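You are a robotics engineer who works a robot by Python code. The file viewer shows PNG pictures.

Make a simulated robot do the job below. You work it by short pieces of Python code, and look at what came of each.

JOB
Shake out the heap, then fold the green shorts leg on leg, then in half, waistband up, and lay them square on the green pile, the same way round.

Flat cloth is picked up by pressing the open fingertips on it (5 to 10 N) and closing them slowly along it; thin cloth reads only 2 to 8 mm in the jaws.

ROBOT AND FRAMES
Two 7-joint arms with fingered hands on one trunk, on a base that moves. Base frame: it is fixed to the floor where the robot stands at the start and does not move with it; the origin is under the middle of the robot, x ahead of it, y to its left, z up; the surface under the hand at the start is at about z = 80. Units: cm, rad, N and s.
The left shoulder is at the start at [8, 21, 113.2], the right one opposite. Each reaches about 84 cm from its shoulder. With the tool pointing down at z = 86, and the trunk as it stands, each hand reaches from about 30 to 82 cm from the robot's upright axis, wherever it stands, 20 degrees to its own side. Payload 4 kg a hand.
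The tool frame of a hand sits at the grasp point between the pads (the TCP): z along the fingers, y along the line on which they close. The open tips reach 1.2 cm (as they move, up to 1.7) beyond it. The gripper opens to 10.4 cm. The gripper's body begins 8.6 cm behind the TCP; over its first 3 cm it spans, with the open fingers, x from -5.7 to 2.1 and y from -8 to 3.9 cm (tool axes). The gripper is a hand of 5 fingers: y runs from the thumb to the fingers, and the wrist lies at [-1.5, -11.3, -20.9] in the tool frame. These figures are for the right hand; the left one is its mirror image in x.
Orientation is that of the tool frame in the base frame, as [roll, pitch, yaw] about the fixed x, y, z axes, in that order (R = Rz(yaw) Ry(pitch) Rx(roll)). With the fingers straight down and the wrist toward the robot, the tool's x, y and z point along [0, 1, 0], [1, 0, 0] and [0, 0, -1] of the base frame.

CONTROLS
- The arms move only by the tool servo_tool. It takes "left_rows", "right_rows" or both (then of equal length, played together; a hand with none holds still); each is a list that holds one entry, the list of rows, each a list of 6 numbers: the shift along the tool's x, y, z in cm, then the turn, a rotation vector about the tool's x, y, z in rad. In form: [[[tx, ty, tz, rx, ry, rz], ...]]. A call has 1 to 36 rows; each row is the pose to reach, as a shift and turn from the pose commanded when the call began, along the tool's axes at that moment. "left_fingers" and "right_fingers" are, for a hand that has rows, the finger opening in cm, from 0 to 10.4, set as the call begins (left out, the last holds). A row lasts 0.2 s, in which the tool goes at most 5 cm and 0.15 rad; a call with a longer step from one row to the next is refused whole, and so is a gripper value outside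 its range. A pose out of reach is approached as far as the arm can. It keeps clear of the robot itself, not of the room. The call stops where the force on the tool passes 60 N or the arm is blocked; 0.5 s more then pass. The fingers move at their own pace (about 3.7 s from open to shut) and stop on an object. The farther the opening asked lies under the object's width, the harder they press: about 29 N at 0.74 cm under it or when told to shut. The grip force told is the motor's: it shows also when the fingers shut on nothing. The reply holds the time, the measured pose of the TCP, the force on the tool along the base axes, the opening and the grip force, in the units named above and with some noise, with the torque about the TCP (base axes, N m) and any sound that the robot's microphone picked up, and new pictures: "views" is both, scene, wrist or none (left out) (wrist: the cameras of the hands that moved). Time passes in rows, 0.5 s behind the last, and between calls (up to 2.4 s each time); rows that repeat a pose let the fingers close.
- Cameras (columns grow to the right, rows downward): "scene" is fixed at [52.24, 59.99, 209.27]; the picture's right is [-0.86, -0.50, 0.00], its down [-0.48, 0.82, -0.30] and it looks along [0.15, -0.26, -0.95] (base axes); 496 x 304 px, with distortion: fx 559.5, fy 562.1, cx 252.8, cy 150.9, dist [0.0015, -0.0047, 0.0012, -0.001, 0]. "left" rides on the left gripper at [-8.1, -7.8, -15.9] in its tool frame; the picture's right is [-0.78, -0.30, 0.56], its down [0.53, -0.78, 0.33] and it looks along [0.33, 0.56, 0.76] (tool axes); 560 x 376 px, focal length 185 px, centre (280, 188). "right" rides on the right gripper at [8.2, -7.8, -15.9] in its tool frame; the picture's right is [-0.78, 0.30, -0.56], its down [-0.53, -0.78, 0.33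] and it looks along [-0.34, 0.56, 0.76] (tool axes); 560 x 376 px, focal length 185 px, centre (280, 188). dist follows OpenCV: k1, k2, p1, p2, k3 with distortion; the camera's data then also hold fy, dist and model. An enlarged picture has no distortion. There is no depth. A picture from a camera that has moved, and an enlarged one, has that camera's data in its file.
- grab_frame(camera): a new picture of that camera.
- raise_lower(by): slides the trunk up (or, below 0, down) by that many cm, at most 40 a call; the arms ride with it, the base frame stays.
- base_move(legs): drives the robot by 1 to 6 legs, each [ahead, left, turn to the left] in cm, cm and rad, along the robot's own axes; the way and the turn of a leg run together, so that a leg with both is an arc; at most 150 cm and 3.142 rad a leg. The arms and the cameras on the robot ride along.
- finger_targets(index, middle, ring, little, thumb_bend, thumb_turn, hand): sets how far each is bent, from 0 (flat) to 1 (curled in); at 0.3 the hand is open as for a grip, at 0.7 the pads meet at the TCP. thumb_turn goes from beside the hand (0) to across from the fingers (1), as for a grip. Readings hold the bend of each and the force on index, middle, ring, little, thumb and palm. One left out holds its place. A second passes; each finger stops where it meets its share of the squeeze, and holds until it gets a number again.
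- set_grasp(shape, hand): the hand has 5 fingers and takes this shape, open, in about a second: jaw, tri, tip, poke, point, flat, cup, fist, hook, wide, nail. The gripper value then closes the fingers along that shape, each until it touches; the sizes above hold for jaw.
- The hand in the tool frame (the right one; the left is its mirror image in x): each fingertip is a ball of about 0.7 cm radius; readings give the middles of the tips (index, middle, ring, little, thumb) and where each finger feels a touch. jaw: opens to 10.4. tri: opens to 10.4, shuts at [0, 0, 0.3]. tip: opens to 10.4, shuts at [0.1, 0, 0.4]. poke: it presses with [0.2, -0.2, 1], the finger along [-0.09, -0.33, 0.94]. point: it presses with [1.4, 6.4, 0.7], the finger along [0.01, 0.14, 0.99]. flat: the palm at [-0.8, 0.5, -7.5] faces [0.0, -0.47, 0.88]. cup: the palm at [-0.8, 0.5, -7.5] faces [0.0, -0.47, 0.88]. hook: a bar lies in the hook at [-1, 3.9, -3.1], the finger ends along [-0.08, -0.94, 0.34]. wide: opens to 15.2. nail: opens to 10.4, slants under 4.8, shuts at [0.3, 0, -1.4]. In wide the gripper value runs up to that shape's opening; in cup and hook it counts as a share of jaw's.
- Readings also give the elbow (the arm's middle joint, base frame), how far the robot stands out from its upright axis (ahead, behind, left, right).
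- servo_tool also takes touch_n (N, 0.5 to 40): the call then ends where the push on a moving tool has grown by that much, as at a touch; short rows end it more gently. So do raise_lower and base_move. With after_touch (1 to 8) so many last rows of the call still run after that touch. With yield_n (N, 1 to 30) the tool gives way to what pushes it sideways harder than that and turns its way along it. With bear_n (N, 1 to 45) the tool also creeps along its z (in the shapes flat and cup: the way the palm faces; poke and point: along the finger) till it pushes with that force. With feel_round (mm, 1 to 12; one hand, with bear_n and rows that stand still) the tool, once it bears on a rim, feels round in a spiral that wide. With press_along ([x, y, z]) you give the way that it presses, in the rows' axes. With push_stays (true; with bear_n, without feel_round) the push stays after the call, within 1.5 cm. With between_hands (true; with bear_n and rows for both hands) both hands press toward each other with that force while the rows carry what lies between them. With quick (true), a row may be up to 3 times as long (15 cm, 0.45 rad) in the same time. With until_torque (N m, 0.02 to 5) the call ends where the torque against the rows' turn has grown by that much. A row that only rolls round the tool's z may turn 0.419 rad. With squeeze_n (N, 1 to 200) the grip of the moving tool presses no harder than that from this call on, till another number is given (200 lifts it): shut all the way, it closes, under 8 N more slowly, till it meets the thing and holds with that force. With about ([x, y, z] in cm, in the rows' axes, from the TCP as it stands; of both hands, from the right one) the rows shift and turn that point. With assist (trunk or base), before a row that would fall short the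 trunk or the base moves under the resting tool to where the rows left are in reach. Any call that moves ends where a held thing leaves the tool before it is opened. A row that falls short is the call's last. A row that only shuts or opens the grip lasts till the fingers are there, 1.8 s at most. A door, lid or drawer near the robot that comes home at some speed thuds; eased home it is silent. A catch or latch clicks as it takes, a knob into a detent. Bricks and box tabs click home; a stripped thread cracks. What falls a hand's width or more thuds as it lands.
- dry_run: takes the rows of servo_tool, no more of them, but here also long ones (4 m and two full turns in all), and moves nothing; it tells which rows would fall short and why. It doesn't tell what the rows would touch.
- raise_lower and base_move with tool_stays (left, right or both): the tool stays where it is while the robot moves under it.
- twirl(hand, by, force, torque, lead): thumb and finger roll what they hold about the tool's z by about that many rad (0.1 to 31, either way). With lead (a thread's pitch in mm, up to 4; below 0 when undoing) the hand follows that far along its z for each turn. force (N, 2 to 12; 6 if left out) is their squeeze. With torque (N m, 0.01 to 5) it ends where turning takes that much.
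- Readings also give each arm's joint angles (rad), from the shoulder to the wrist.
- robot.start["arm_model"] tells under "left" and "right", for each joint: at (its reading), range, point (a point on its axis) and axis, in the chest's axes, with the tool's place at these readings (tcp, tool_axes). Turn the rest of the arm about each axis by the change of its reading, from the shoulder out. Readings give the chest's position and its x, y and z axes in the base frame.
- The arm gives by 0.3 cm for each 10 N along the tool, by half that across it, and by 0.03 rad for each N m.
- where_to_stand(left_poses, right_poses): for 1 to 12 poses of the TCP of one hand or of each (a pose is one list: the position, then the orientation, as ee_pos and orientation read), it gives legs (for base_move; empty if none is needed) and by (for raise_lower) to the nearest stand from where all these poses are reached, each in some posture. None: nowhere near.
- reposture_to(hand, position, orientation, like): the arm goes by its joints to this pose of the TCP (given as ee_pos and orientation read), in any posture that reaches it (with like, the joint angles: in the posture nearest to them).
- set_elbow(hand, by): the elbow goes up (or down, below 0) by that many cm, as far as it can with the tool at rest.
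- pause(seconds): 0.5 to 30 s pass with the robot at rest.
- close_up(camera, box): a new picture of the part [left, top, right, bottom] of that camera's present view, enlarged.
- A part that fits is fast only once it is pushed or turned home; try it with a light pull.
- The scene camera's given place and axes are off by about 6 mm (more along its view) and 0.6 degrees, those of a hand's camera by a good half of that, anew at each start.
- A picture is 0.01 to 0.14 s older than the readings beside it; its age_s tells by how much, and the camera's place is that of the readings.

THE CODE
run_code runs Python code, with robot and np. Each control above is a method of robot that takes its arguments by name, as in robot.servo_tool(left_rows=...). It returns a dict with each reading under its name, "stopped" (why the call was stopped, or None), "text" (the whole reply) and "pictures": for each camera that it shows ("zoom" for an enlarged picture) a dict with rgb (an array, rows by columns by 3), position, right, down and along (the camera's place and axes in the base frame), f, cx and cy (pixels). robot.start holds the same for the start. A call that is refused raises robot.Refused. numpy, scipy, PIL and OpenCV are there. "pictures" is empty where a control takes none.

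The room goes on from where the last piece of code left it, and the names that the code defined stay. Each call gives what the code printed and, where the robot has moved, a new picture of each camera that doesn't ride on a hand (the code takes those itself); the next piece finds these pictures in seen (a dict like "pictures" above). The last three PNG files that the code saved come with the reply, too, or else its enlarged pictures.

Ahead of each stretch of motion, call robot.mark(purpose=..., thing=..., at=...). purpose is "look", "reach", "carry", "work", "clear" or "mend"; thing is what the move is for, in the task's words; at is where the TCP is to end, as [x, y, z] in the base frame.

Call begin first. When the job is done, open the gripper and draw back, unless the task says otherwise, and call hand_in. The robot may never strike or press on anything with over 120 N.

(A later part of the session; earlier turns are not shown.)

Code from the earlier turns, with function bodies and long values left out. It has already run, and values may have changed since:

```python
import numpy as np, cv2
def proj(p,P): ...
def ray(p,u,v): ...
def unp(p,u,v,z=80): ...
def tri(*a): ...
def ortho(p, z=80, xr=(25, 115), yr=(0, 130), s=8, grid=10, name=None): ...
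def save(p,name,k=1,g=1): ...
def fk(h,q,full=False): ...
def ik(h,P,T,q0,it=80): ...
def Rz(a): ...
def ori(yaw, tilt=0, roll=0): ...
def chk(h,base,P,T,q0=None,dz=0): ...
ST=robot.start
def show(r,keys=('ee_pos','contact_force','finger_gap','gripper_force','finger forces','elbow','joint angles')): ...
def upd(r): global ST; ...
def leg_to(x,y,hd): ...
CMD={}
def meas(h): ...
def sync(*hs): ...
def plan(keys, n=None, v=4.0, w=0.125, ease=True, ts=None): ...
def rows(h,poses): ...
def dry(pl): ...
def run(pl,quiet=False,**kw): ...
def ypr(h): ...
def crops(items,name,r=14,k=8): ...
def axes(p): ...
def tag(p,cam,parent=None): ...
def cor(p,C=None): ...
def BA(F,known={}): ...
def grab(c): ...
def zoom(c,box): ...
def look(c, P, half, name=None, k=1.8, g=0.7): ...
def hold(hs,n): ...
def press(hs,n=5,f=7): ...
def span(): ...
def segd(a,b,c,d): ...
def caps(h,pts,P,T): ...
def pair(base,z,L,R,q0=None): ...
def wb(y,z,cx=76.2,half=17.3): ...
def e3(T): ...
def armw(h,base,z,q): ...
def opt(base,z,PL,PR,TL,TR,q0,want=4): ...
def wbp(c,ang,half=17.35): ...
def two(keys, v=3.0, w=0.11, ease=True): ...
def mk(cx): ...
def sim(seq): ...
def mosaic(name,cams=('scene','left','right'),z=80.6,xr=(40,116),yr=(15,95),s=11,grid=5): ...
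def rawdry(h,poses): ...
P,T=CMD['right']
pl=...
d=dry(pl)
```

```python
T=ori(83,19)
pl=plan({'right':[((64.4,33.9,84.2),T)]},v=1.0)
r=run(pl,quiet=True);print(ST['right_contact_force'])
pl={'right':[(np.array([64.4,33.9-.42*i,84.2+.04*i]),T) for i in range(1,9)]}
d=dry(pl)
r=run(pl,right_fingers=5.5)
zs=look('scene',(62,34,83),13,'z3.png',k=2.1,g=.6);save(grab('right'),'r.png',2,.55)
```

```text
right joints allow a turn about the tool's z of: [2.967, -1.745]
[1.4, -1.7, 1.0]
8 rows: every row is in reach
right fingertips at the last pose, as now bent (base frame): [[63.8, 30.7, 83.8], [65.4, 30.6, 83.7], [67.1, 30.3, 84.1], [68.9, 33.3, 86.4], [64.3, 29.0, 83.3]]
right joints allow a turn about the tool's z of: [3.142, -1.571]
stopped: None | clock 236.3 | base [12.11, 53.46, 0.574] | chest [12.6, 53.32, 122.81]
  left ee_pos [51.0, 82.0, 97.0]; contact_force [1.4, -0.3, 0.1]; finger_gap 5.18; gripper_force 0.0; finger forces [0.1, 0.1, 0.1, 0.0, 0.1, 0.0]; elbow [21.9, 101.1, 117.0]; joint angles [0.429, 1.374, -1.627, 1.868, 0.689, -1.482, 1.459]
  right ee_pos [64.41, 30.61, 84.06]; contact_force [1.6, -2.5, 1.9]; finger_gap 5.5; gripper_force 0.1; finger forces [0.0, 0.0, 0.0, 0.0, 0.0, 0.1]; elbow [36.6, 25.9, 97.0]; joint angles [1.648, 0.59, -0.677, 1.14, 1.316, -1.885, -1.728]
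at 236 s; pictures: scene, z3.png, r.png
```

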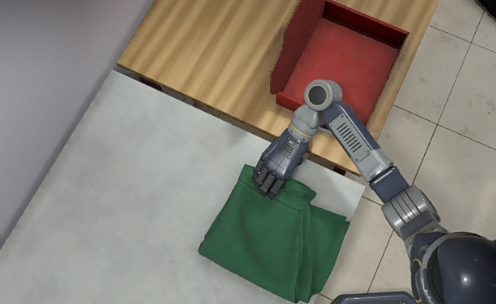

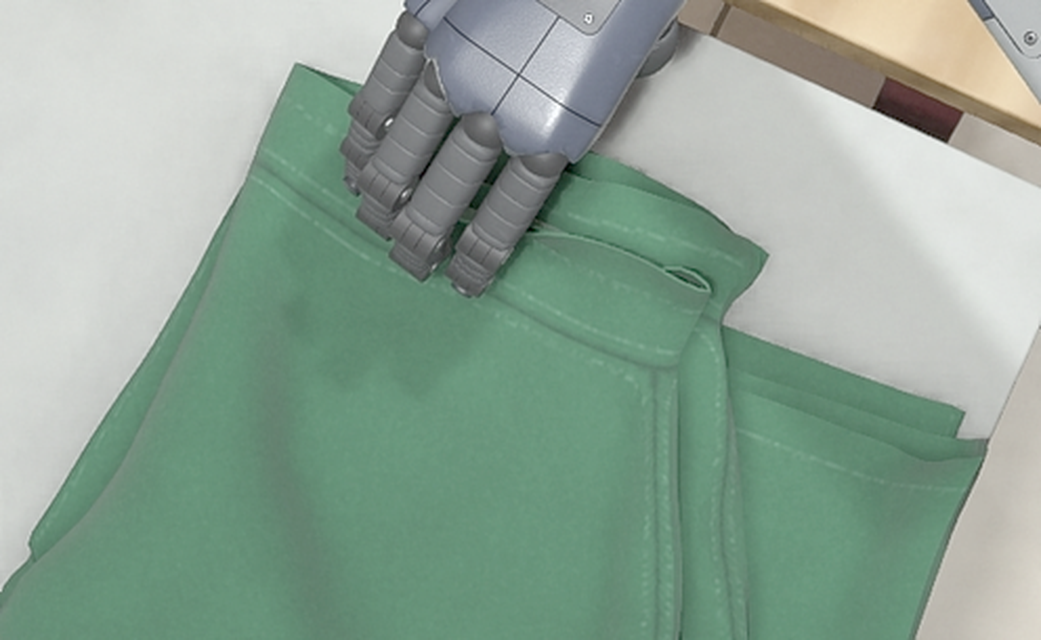

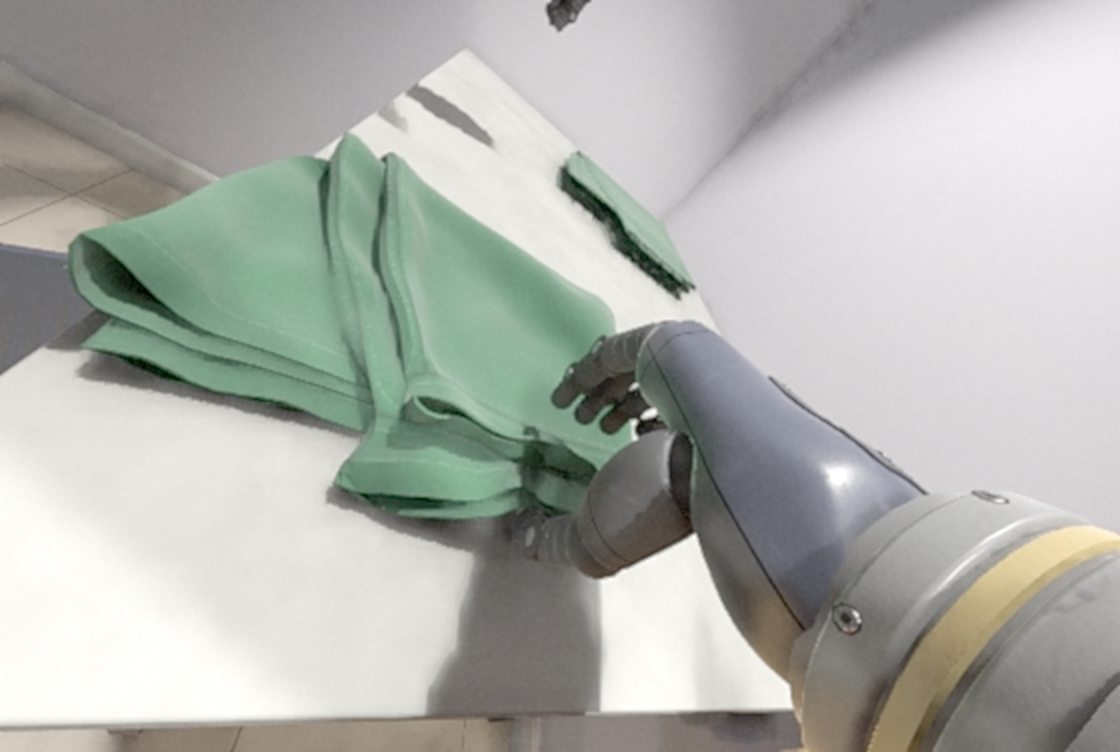

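```python
zs=look('scene',(60,42,82),20);ortho(zs,z=82,xr=(40,84),yr=(20,64),s=20,grid=2,name='o1.png')
zq=zoom('right',[130,55,320,200]);save(zq,'z2.png',2,.55)
qL=ST['left_joint angles'];qR=ST['right_joint angles']
def seqchk(seq):
    q=[qL,[0.398,0.77,-0.257,1.393,0.618,-1.574,-0.559]]
    for base,z,L,R in seq:
        el,er,cl,q,A,B=pair(base,z,L,R,q);print(base,z,L[0],'err',round(el,1),round(er,1),'clear',round(cl,1),q[0],q[1])
b0=(12.6,53.4,33)
for b1 in [(22,90,33),(22,94,25)]:
    seqchk([(b0,123,((50,60,95),ori(-30)),((71,52,92),ori(85))),(b0,123,((49.5,49,82),ori(-72)),((70,51,82),ori(85))),(b0,123,((56,54,108),ori(-72)),((77,55,108),ori(80))),
        (b1,123,((74,80,111),ori(-72)),((94.5,81,111),ori(78))),(b1,123,((73.5,94,99),ori(-72)),((94,95,99),ori(78))),(b1,123,((73,106,87),ori(-72,5)),((93.5,107,87),ori(78)))])
```

```text
(12.6, 53.4, 33) 123 (50, 60, 95) err 0.0 0.0 clear 10.3 [ 0.09  1.41 -1.7   1.77  0.95 -0.96  0.76] [ 0.72  0.61 -0.23  1.46  0.8  -1.84 -1.12]
(12.6, 53.4, 33) 123 (49.5, 49, 82) err 0.0 0.0 clear 5.8 [-0.28  1.23 -1.87  1.22  1.6  -0.57 -0.41] [ 0.76  0.44 -0.25  1.34  0.75 -1.64 -1.33]
(12.6, 53.4, 33) 123 (56, 54, 108) err 0.0 0.0 clear 6.3 [-0.19  1.69 -1.53  1.19  1.97 -1.08 -0.52] [ 0.6   1.08 -0.19  1.25  0.87 -1.95 -0.83]
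(22, 90, 33) 123 (74, 80, 111) err 0.0 0.0 clear 2.4 [-0.81  1.72 -1.51  0.25  2.01 -1.26 -0.81] [ 0.76  1.38 -0.16  0.73  0.86 -1.9  -1.13]
(22, 90, 33) 123 (73.5, 94, 99) err 0.0 0.0 clear 7.7 [-0.33  1.49 -1.53  0.73  1.98 -1.1  -0.91] [ 0.53  1.12 -0.23  0.81  0.79 -1.6  -1.03]
(22, 90, 33) 123 (73, 106, 87) err 0.0 0.0 clear 8.3 [-0.12  1.23 -1.48  0.61  2.04 -1.08 -1.36] [ 0.28  1.1  -0.24  0.41  0.78 -1.17 -1.1 ]
(12.6, 53.4, 33) 123 (50, 60, 95) err 0.0 0.0 clear 10.3 [ 0.09  1.41 -1.7   1.77  0.95 -0.96  0.76] [ 0.72  0.61 -0.23  1.46  0.8  -1.84 -1.12]
(12.6, 53.4, 33) 123 (49.5, 49, 82) err 0.0 0.0 clear 5.8 [-0.28  1.23 -1.87  1.22  1.6  -0.57 -0.41] [ 0.76  0.44 -0.25  1.34  0.75 -1.64 -1.33]
(12.6, 53.4, 33) 123 (56, 54, 108) err 0.0 0.0 clear 6.3 [-0.19  1.69 -1.53  1.19  1.97 -1.08 -0.52] [ 0.6   1.08 -0.19  1.25  0.87 -1.95 -0.83]
(22, 94, 25) 123 (74, 80, 111) err 0.0 0.0 clear 2.1 [-0.68  1.72 -1.53  0.4   1.98 -1.19 -0.65] [ 0.64  1.47 -0.2   0.52  0.88 -1.83 -1.23]
(22, 94, 25) 123 (73.5, 94, 99) err 0.0 0.0 clear 7.7 [-0.2   1.51 -1.57  0.89  1.94 -1.01 -0.73] [ 0.42  1.19 -0.25  0.66  0.83 -1.56 -1.1 ]
(22, 94, 25) 123 (73, 106, 87) err 0.0 0.0 clear 8.3 [ 0.08  1.22 -1.56  0.87  1.97 -0.95 -1.16] [ 0.15  1.21 -0.25  0.2   0.84 -1.12 -1.21]
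at 236 s; pictures: o1.png, z2.png
```

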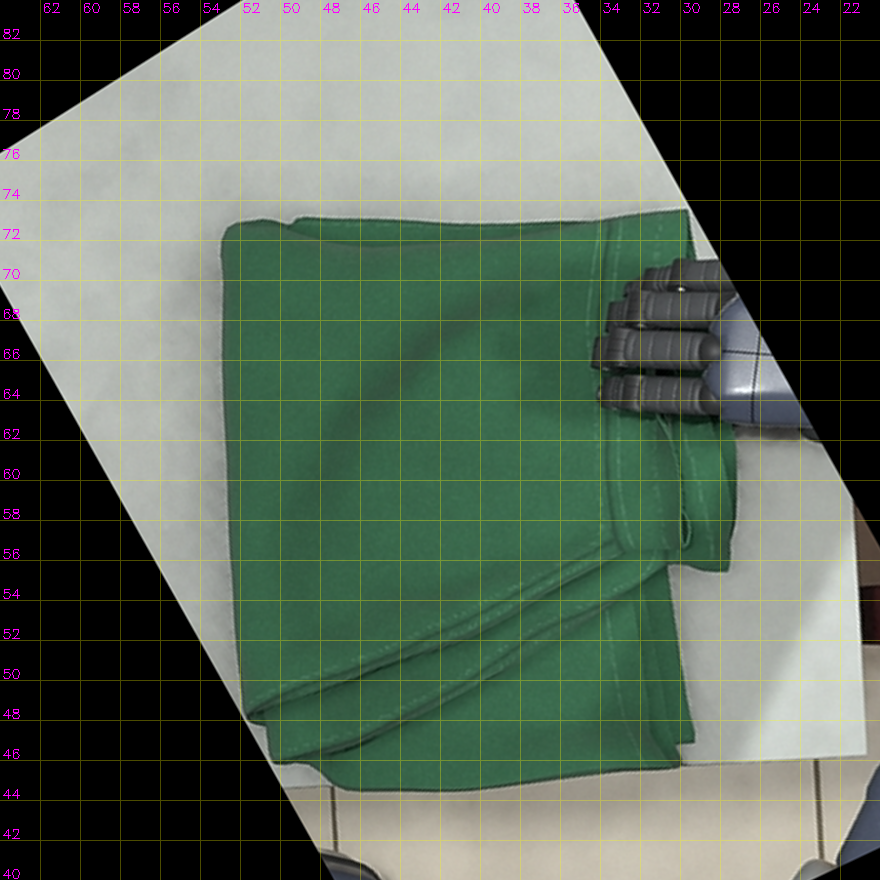

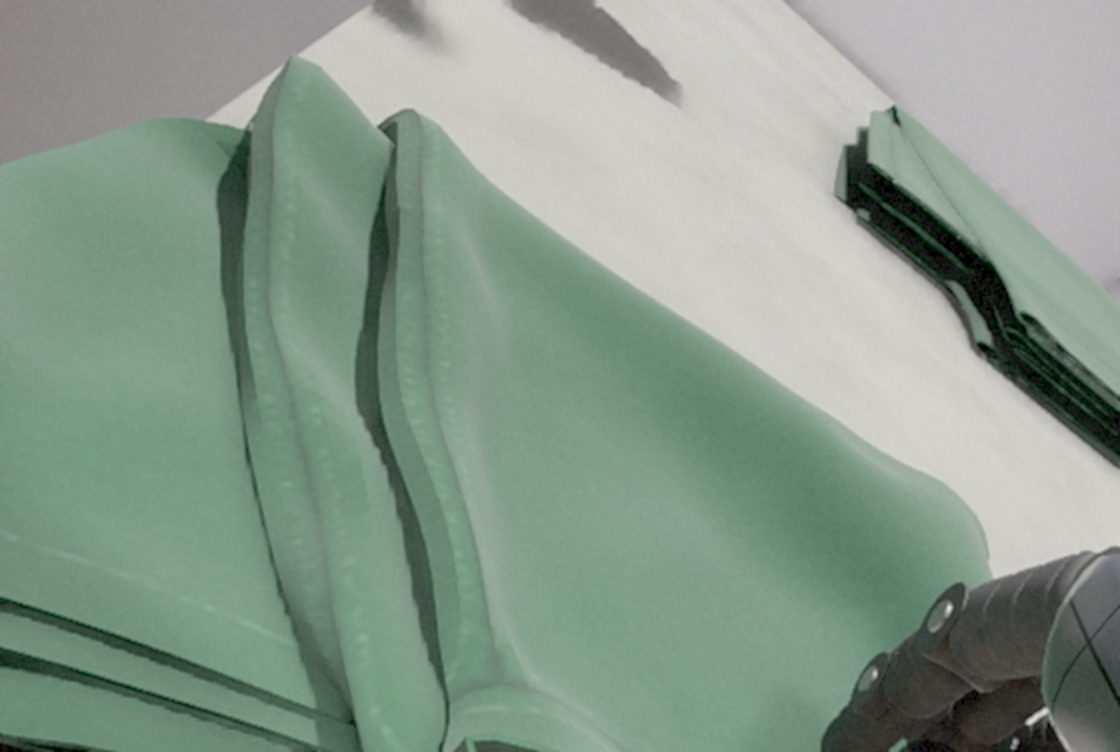

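```python
robot.mark(purpose='reach',thing='fold edge of the folded green shorts',at=[68.6,50.8,88])
pl=plan({'left':[((51,78,97),ori(15)),((51,64,96),ori(-40,3)),((51.6,51,89),ori(-76,7))],'right':[((64.3,29.8,89.5),ori(83,17)),((68,40,95),ori(84,6)),((68.7,50.5,89),ori(87,-5))]},v=3.6,w=.13)
d=dry(pl)
for xl,yl in [(51.8,-78),(51.5,-70)]:
    p={'left':[(P,T) for P,T in pl['left']]+[(np.array([xl,50,82.]),ori(yl,7))],'right':pl['right']+[(np.array([68.7,50.8,82.]),ori(87,-5.5))]}
    print(robot.dry_run(**{h+'_rows':rows(h,v) for h,v in p.items()})['text'].split('\nleft fing')[0])
```

```text
15 rows: every row is in reach
left fingertips at the last pose, as now bent (base frame): [[51.7, 47.7, 89.0], [53.4, 48.1, 89.0], [54.9, 48.5, 89.3], [56.5, 48.9, 90.6], [50.7, 54.4, 88.3]]
right fingertips at the last pose, as now bent (base frame): [[68.2, 54.0, 87.9], [69.9, 53.9, 87.9], [71.5, 53.9, 88.3], [73.1, 54.1, 89.5], [68.5, 47.0, 88.6]]
every row is in reach
every row is in reach
at 236 s; pictures: scene
```

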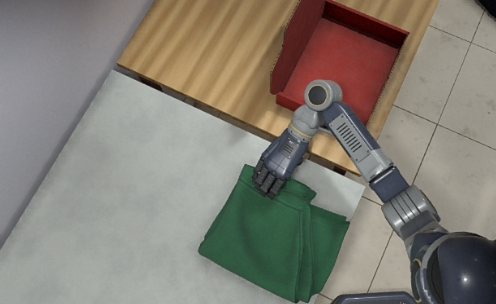

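```python
r=run(pl,left_fingers=7.4,right_fingers=7.4)
look('left',(55,49,82),12,'z1.png',g=.5);look('right',(64,49,82),12,'z2.png',g=.5)
```

```text
left joints allow a turn about the tool's z of: [1.571, -0.175]
right joints allow a turn about the tool's z of: [2.269, -2.443]
stopped: None | clock 240.1 | base [12.11, 53.46, 0.574] | chest [12.66, 53.32, 122.79]
  left ee_pos [51.52, 51.01, 89.01]; contact_force [-0.6, 0.8, -0.4]; finger_gap 7.37; gripper_force 0.1; finger forces [0.1, 0.0, 0.1, 0.0, 0.0, 0.1]; elbow [32.0, 89.2, 111.8]; joint angles [-0.124, 1.192, -1.613, 1.306, 1.649, -0.759, -0.648]
  right ee_pos [68.64, 50.58, 88.62]; contact_force [1.8, -1.0, 1.3]; finger_gap 7.15; gripper_force 0.0; finger forces [0.0, 0.1, 0.1, 0.1, 0.1, 0.0]; elbow [44.7, 28.4, 99.0]; joint angles [1.166, 0.695, -0.941, 1.515, 1.07, -1.621, -0.988]
at 240 s; pictures: scene, z1.png, z2.png
```

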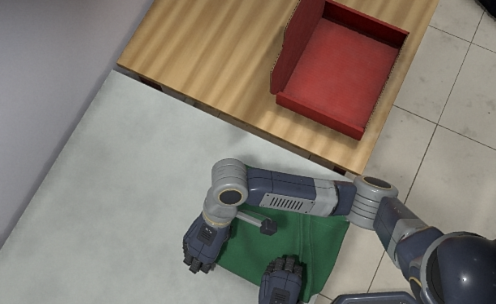

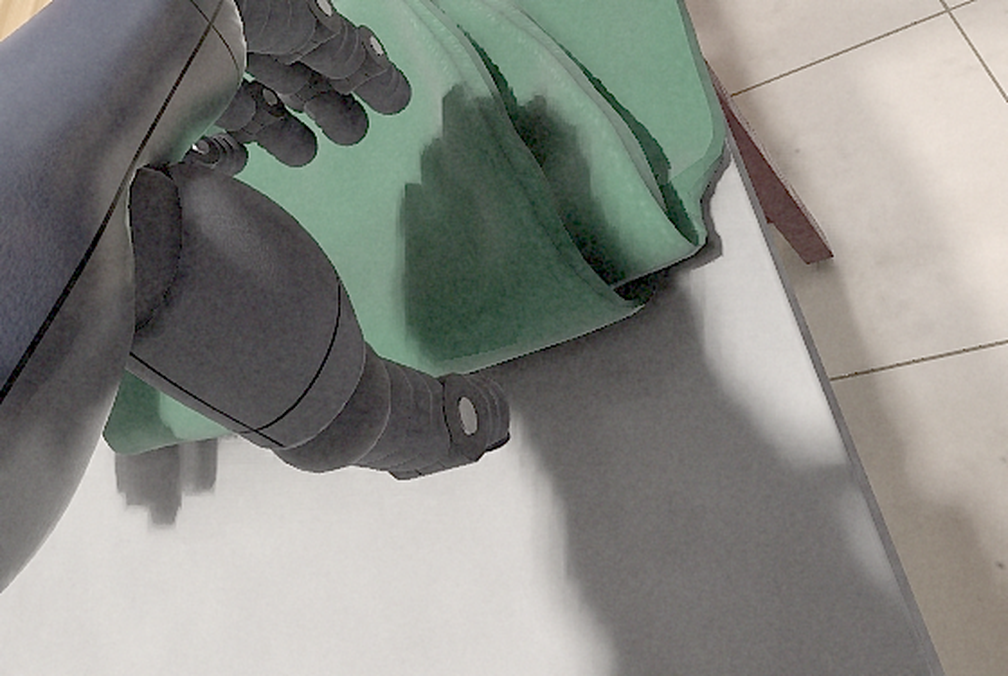

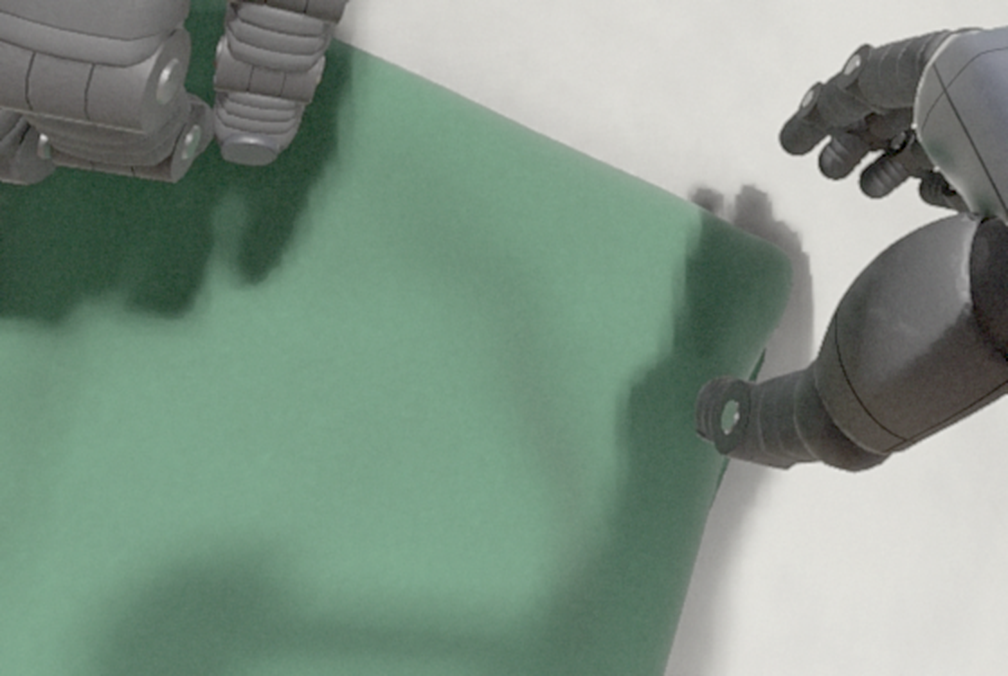

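```python
robot.mark(purpose='reach',thing='fold edge of the folded green shorts',at=[68.7,50.9,81.6])
pl=plan({'left':[((51.7,50.0,82.3),ori(-79,7))],'right':[((68.7,50.9,82.4),ori(88,-5.5))]},v=1.8)
r=run(pl,quiet=True)
press(['left','right'],n=6,f=8)
print(ypr('left'),ypr('right'))
look('left',(52,50,81),8,'z1.png',g=.45);look('right',(68.5,51,81),8,'z2.png',g=.45)
```

```text
left joints allow a turn about the tool's z of: [1.047, -0.175]
right joints allow a turn about the tool's z of: [2.618, -2.269]
left joints allow a turn about the tool's z of: [1.047, -0.175]
right joints allow a turn about the tool's z of: [2.793, -2.269]
left [51.73, 49.96, 81.64] [-0.7, 0.8, 7.9]
right [68.71, 51.07, 81.59] [1.8, -1.2, 7.6]
[-79.    6.7   0. ] [88.  -5.1 -0.1]
at 243 s; pictures: scene, z1.png, z2.png
```

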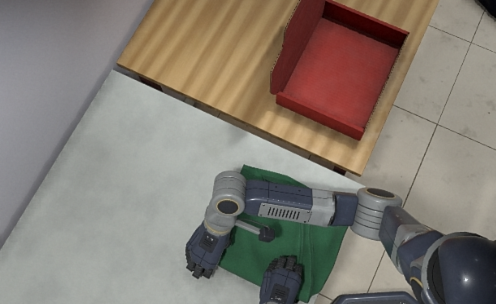

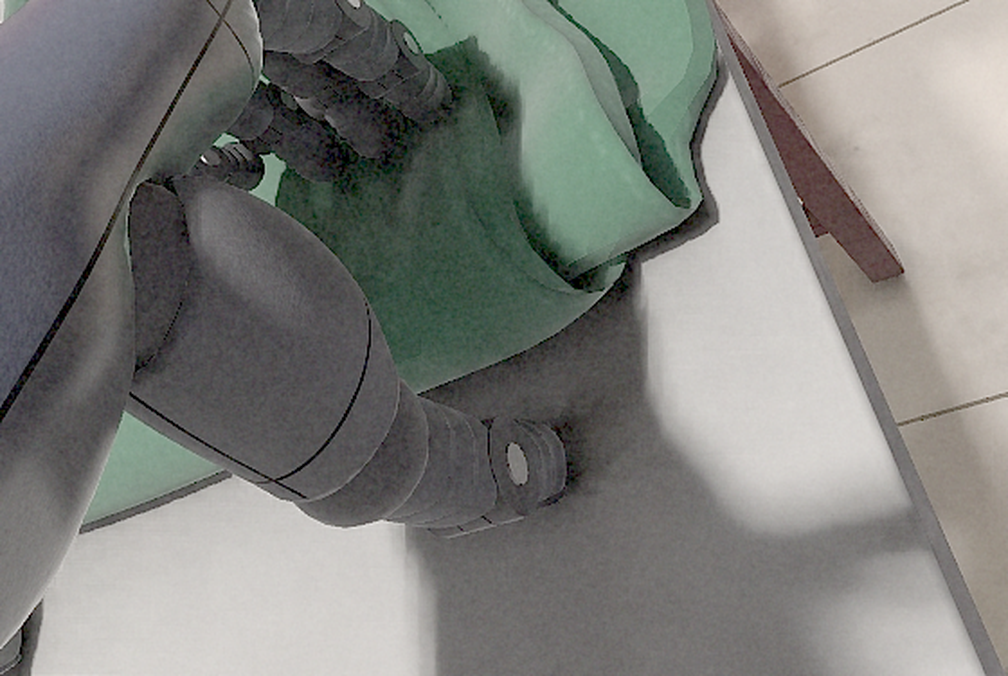

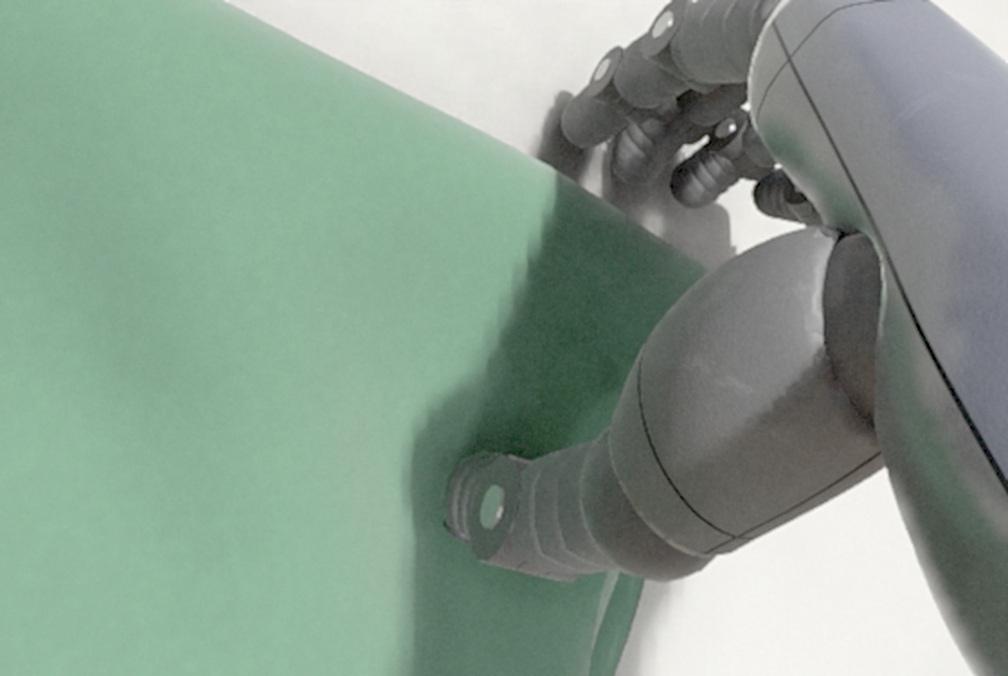

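```python
r=run(hold(['left','right'],10),bear_n=7,left_fingers=0,right_fingers=0,quiet=True)
print(ST['left_fingertips'],ST['left_finger_gap'],ST['right_fingertips'],ST['right_finger_gap'])
look('left',(52,50,82),8,'z3.png',g=.45)
robot.mark(purpose='carry',thing='folded green shorts',at=[68.8,48,92])
Pl,Tl=CMD['left'];Pr,Tr=CMD['right']
pl=plan({'left':[(Pl+[0,-.3,3],Tl),(Pl+[.2,-2.8,10.4],ori(-78,5))],'right':[(Pr+[0,-.3,3],Tr),(Pr+[.2,-2.8,10.4],ori(87,-3))]},v=2.0)
d=dry(pl)
r=run(pl)
look('left',(52,45,87),13,'z1.png',g=.45);look('right',(64,45,87),13,'z2.png',g=.5)
```

```text
left joints allow a turn about the tool's z of: [1.047, -0.175]
right joints allow a turn about the tool's z of: [2.793, -2.269]
[[-0.61, 1.77, 0.4], [1.12, 1.69, 0.37], [2.76, 1.1, -0.07], [4.3, 4.11, -1.18], [-0.07, -0.53, 0.11]] 1.56 [[0.68, -0.35, 0.19], [-1.03, -0.32, 0.28], [-2.86, 0.07, -0.04], [-4.33, 3.63, -1.2], [0.02, -2.39, 0.16]] 0.14
6 rows: every row is in reach
left fingertips at the last pose, as now bent (base frame): [[51.6, 45.2, 91.3], [53.3, 45.7, 91.4], [54.8, 46.7, 91.8], [56.9, 44.1, 93.1], [51.6, 47.6, 91.4]]
right fingertips at the last pose, as now bent (base frame): [[68.2, 47.8, 91.6], [69.8, 47.8, 91.5], [71.6, 48.1, 91.8], [73.3, 51.6, 92.8], [68.7, 45.7, 91.7]]
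left joints allow a turn about the tool's z of: [1.222, -3.142]
right joints allow a turn about the tool's z of: [1.92, -2.443]
stopped: None | clock 253.3 | base [12.11, 53.46, 0.574] | chest [12.7, 53.26, 122.87]
  left ee_pos [51.84, 47.15, 91.52]; contact_force [1.2, 0.3, -1.3]; finger_gap 1.52; gripper_force 29.4; finger forces [0.1, 0.0, 0.0, 0.1, 0.1, 0.0]; elbow [34.3, 85.6, 113.6]; joint angles [-0.274, 1.257, -1.552, 1.234, 1.635, -0.838, -0.569]
  right ee_pos [68.81, 48.2, 91.83]; contact_force [-1.1, -2.3, 0.0]; finger_gap 0.07; gripper_force 28.9; finger forces [0.0, 0.1, 0.1, 0.0, 0.1, 0.1]; elbow [44.8, 27.4, 99.7]; joint angles [1.21, 0.73, -0.871, 1.543, 1.145, -1.703, -1.012]
at 254 s; pictures: scene, z3.png, z1.png, z2.png
```

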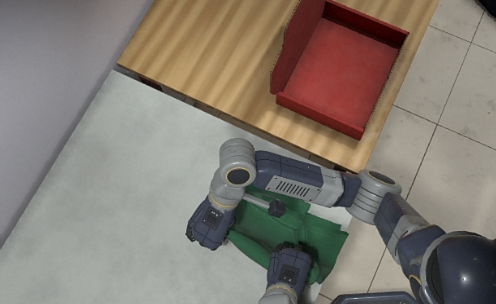

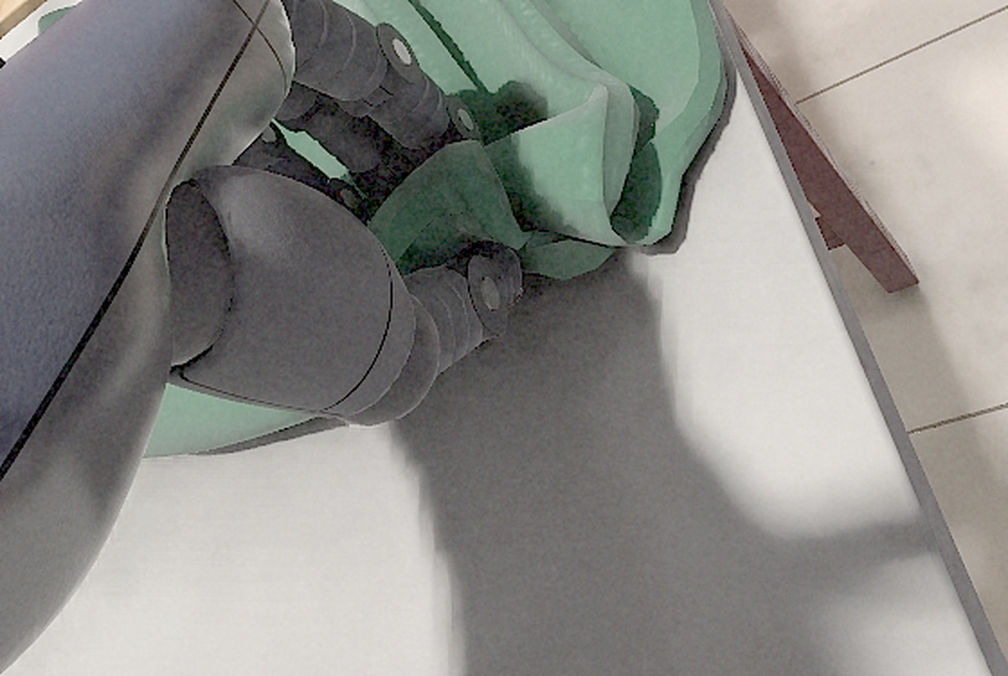

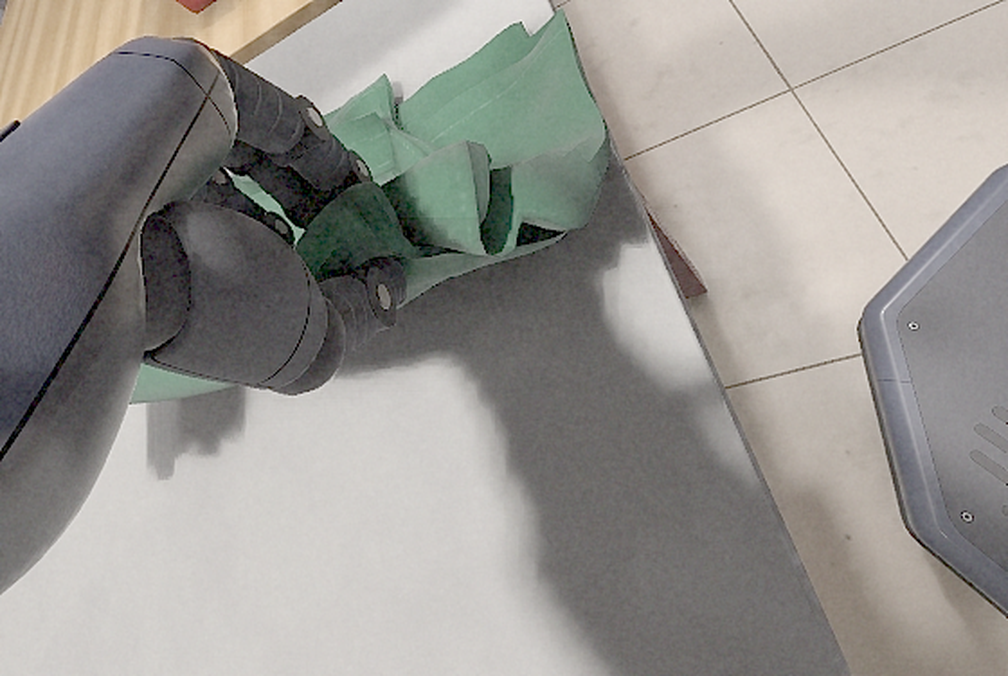

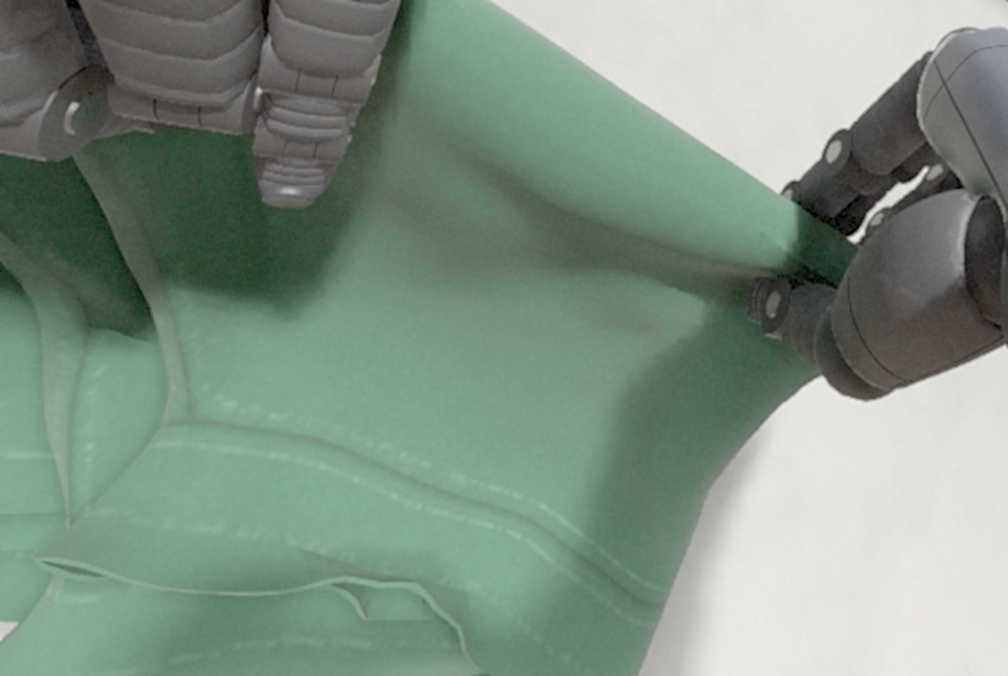

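```python
print(ypr('left'),ypr('right'),span())
```

```text
[-77.8   4.6  -0.2] [87.3 -2.5  0.1] 17.005278592248935
at 254 s; pictures: none, as the robot has not moved
```

```python
sp=span();a=np.radians(4.0);u_=np.array([np.cos(a),np.sin(a),0])
def LR(x,y,z): # x,y,z of right TCP
    R=np.array([x,y,z]);return R-sp*u_,R
TL=ori(-74,5);TR=ori(82,0)
k={'left':[],'right':[]}
for (x,y,z),tl,tr in [((70,45,99),ori(-77,5),ori(86,-2)),((75,43.5,106),ori(-75,5),ori(84,-1)),((82.5,43.8,108.5),TL,TR)]:
    L,R=LR(x,y,z);k['left'].append((L,tl));k['right'].append((R,tr))
pl_lift=plan(k,v=2.8);dry(pl_lift)
D=np.array([9.6,35,0])
seq=[(92.3,79,108.5),(92.3,81,103.5),(92.3,88,101),(92.3,96,93),(92.3,103,87.5),(92.3,105.5,86.3),(92.3,109,86.3),(92.3,110,96)]
for h,i in (('left',0),('right',1)):
    poses=list(pl_lift[h][-1:])+[(LR(*s)[i]-D,ori(-72,5) if i==0 else ori(80,0)) for s in seq]
    print(h,rawdry(h,poses))
q=[ST['left_joint angles'],ST['right_joint angles']]
for s in seq:
    L,R=LR(*s);el,er,cl,q,A,B=pair((21.7,88.5,33),122.9,(L,ori(-72,5)),(R,ori(80,0)),q);print(s,round(el,1),round(er,1),round(cl,1),np.round(q[0],2),np.round(q[1],2))
```

```text
9 rows: every row is in reach
left fingertips at the last pose, as now bent (base frame): [[65.5, 40.9, 107.8], [66.9, 41.4, 107.8], [68.4, 42.5, 108.0], [70.7, 40.0, 109.5], [65.3, 43.1, 107.8]]
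right fingertips at the last pose, as now bent (base frame): [[81.9, 43.5, 108.0], [83.5, 43.4, 107.9], [85.3, 43.4, 108.2], [87.3, 46.7, 109.4], [82.2, 41.5, 108.0]]
left left hand would fall short: row 1, 2, 3, 4 (row 1: the arm would meet the other arm; short by 6.7 cm and 0.017 rad; another posture of the arm reaches the last pose; with assist the robot looks for a place from which the rows are in reach)
right every row is in reach
(92.3, 79, 108.5) 0.0 0.0 6.4 [-0.81  1.63 -1.29  0.2   1.87 -1.2  -0.9 ] [ 0.97  1.35 -0.65  0.86  1.34 -1.76 -1.05]
(92.3, 81, 103.5) 0.0 0.0 6.4 [-0.71  1.53 -1.3   0.34  1.86 -1.12 -0.91] [ 0.96  1.24 -0.69  0.9   1.3  -1.68 -1.06]
(92.3, 88, 101) 0.0 0.0 6.4 [-0.5   1.46 -1.3   0.54  1.86 -1.13 -0.94] [ 0.84  1.2  -0.72  0.92  1.26 -1.57 -0.98]
(92.3, 96, 93) 0.0 0.0 6.4 [-0.35  1.31 -1.3   0.54  1.87 -1.11 -1.15] [ 0.67  1.1  -0.77  0.8   1.21 -1.35 -0.98]
(92.3, 103, 87.5) 0.0 0.0 6.4 [-0.3   1.23 -1.26  0.39  1.9  -1.15 -1.39] [ 0.47  1.1  -0.77  0.57  1.21 -1.16 -1.03]
(92.3, 105.5, 86.3) 0.0 0.0 6.4 [-0.3   1.23 -1.25  0.3   1.92 -1.18 -1.48] [ 0.38  1.12 -0.76  0.45  1.23 -1.1  -1.06]
(92.3, 109, 86.3) 0.0 0.0 6.4 [-0.28  1.24 -1.23  0.21  1.94 -1.23 -1.57] [ 0.26  1.19 -0.73  0.28  1.25 -1.05 -1.09]
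(92.3, 110, 96) 0.0 0.0 6.4 [-0.15  1.37 -1.25  0.47  1.91 -1.32 -1.35] [ 0.31  1.29 -0.77  0.47  1.22 -1.21 -0.89]
at 254 s; pictures: scene
```

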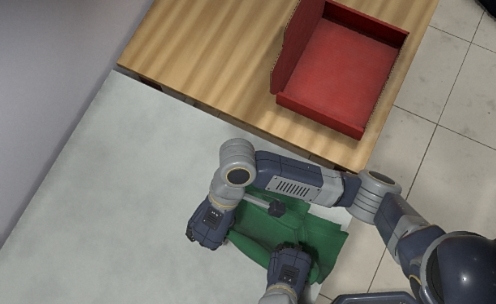

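```python
for D in (np.array([9.6,35,0]),np.array([11,35.5,0])):
  for part in (seq[:2],seq[:4],seq[:6],seq):
    pl={h:list(pl_lift[h][-1:])+[(LR(*s)[i]-D,ori(-72,5) if i==0 else ori(80,0)) for s in part] for h,i in (('left',0),('right',1))}
    r=robot.dry_run(left_rows=rows('left',pl['left']),right_rows=rows('right',pl['right']));print(D,len(part),r['text'].split('\n')[0][:300])
```

```text
[ 9.6 35.   0. ] 2 every row is in reach
[ 9.6 35.   0. ] 4 every row is in reach
[ 9.6 35.   0. ] 6 every row is in reach
[ 9.6 35.   0. ] 8 every row is in reach
[11.  35.5  0. ] 2 every row is in reach
[11.  35.5  0. ] 4 every row is in reach
[11.  35.5  0. ] 6 every row is in reach
[11.  35.5  0. ] 8 every row is in reach
at 254 s; pictures: scene
```

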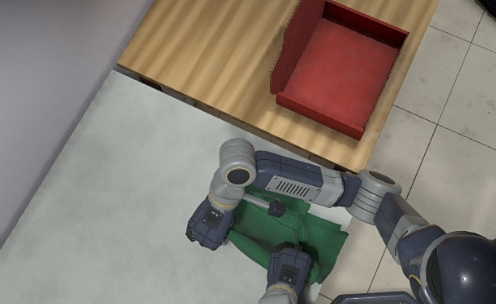

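```python
robot.mark(purpose='carry',thing='folded green shorts',at=[92.3,105.5,86.3])
r=run(pl_lift)
for c in('left','right'): save(grab(c),f'h_{c}.png',1.8,.7)
save(zoom('scene',[90,110,380,304]),'h_scene.png',1,.7)
```

```text
left joints allow a turn about the tool's z of: [0.0, -1.222]
right joints allow a turn about the tool's z of: [2.094, -0.524]
stopped: None | clock 255.8 | base [12.11, 53.46, 0.574] | chest [12.87, 53.17, 122.78]
  left ee_pos [65.61, 42.47, 107.96]; contact_force [2.6, 0.9, -1.1]; finger_gap 1.52; gripper_force 28.9; finger forces [0.1, 0.1, 0.0, 0.0, 0.0, 0.0]; elbow [37.3, 70.5, 123.8]; joint angles [-0.796, 1.625, -1.272, 0.253, 1.843, -1.211, -0.895]
  right ee_pos [82.65, 43.74, 108.16]; contact_force [-2.4, -2.4, -0.7]; finger_gap 0.06; gripper_force 29.0; finger forces [0.1, 0.0, 0.1, 0.0, 0.0, 0.0]; elbow [56.2, 26.7, 114.9]; joint angles [1.002, 1.356, -0.705, 0.88, 1.412, -1.759, -1.07]
at 259 s; pictures: scene, h_left.png, h_right.png, h_scene.png
```

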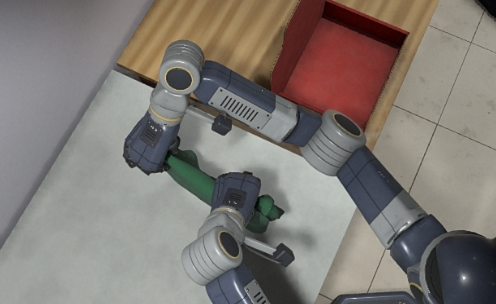

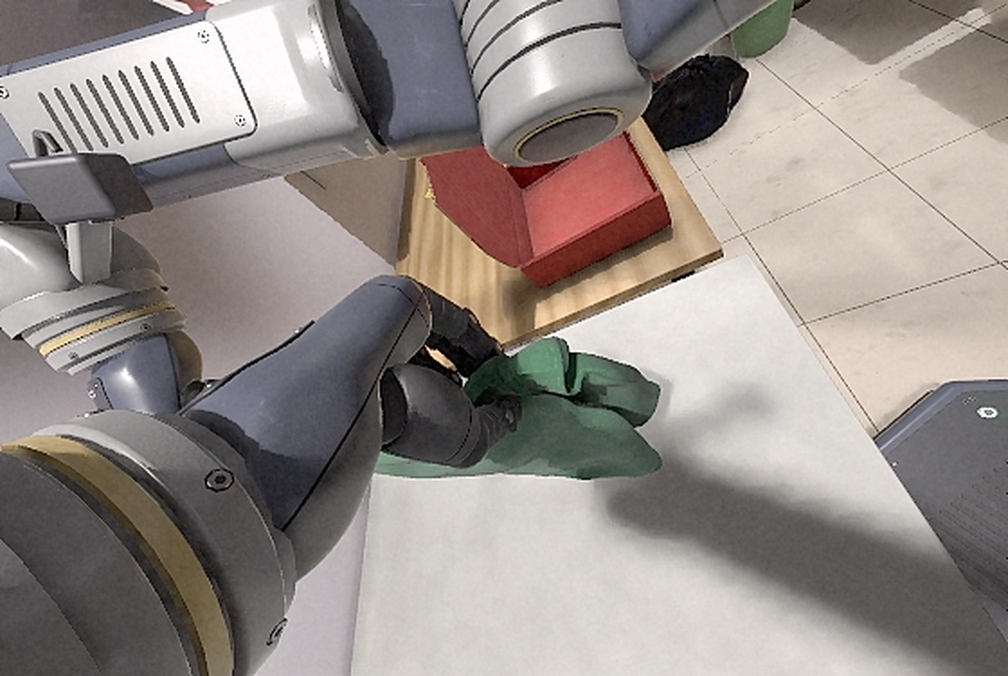

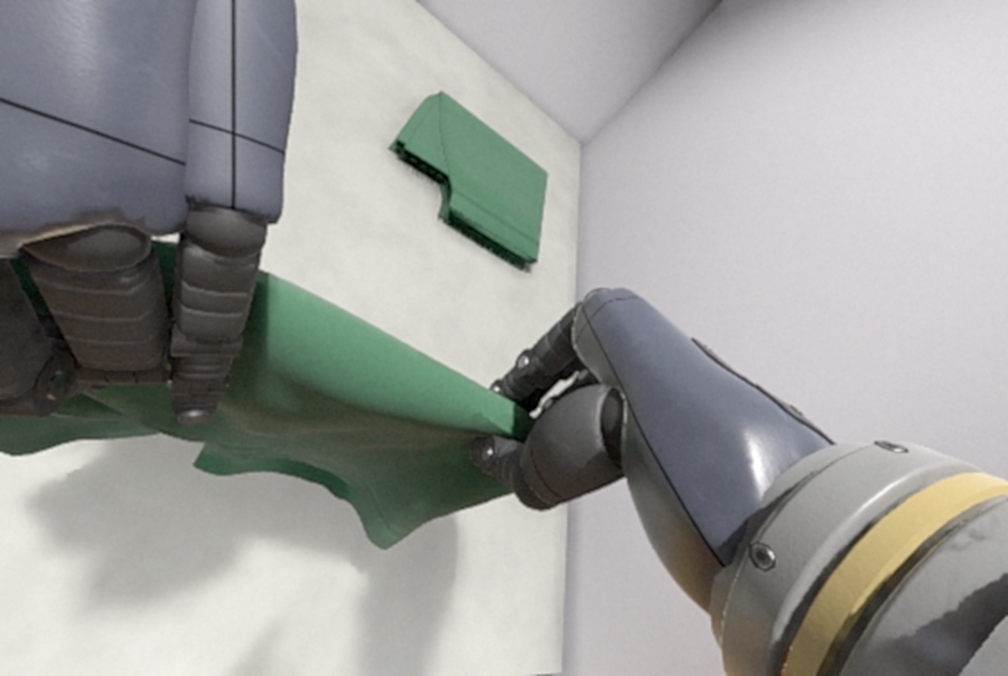

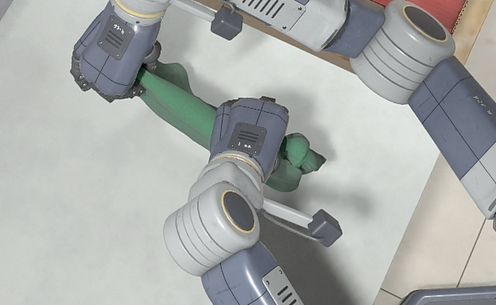

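```python
z=look('right',[82,96,83],24,'pile.png',1.8,.8)
im=ortho(z,z=84,xr=(58,106),yr=(74,120),s=18,grid=5);save(im,'pile_o.png',1,.8)
z2=zoom('right',[0,120,320,330]);save(z2,'hang.png',1.8,.6)
```

```text
at 260 s; pictures: pile.png, pile_o.png, hang.png
```

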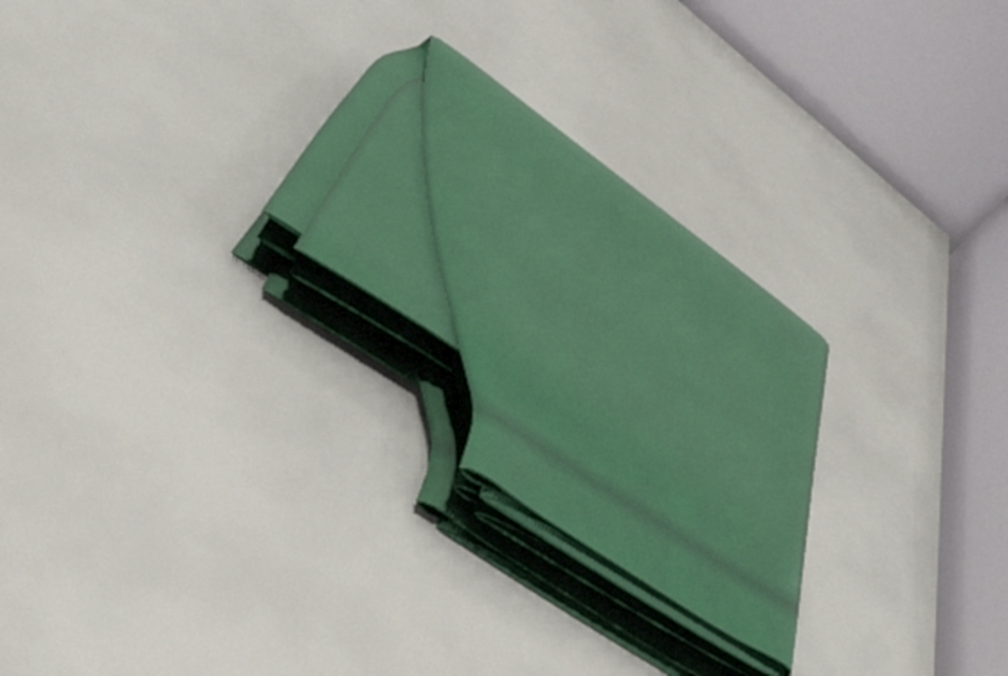

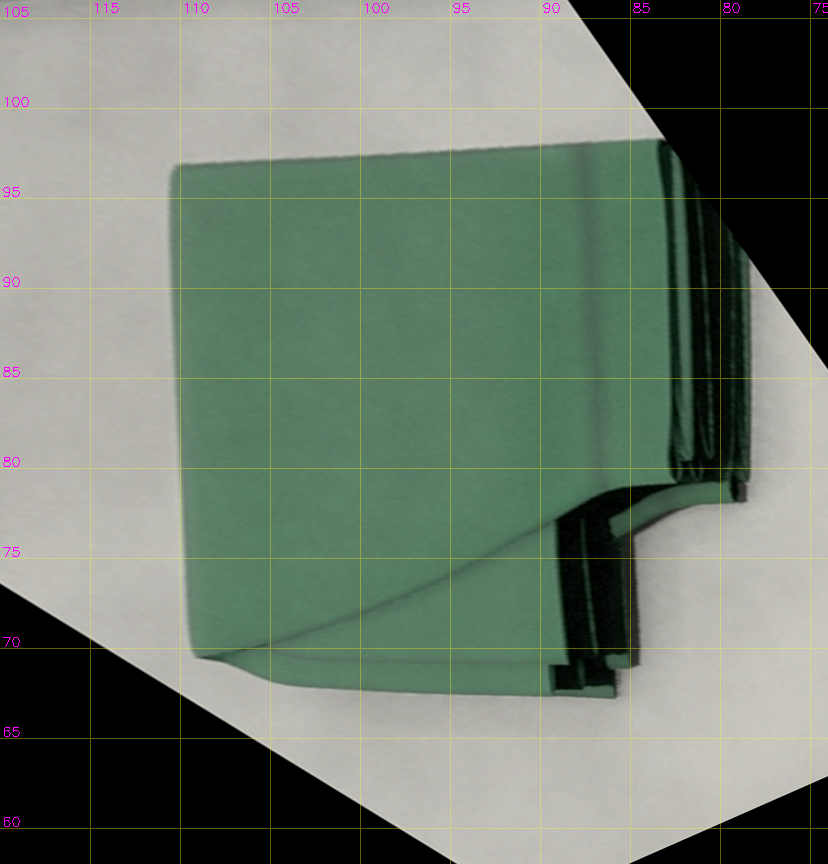

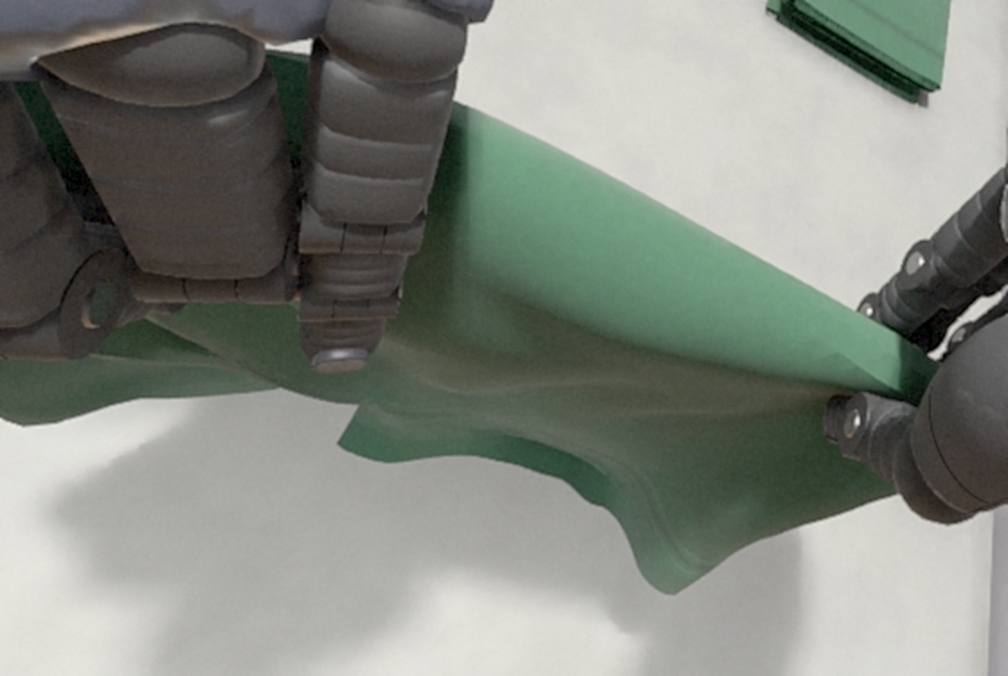

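```python
r=upd(robot.base_move(legs=[leg_to(21.6,88.6,32.9)]));sync();show(r);print(ypr('left'),ypr('right'),span())
for c in('left','right'): save(grab(c),f'h_{c}.png',1.8,.7)
im=ortho(grab('right'),z=84,xr=(58,106),yr=(74,120),s=16,grid=5);save(im,'pile_o.png',1,.8)
```

```text
stopped: None | clock 262.5 | base [21.85, 88.34, 0.574] | chest [22.34, 87.92, 122.79]
  left ee_pos [75.15, 77.2, 107.94]; contact_force [3.1, 0.8, -1.0]; finger_gap 1.52; gripper_force 29.2; finger forces [0.0, 0.0, 0.0, 0.0, 0.0, 0.0]; elbow [47.0, 105.4, 123.8]; joint angles [-0.796, 1.625, -1.276, 0.253, 1.84, -1.208, -0.895]
  right ee_pos [92.11, 78.34, 108.17]; contact_force [-0.6, -0.7, 0.7]; finger_gap 0.06; gripper_force 28.8; finger forces [0.0, 0.0, 0.0, 0.0, 0.0, 0.0]; elbow [65.8, 61.5, 114.9]; joint angles [1.005, 1.354, -0.705, 0.885, 1.412, -1.759, -1.072]
[-74.2   4.2   0.2] [82.1  0.5 -0.1] 16.999826469702562
at 265 s; pictures: scene, h_left.png, h_right.png, pile_o.png
```

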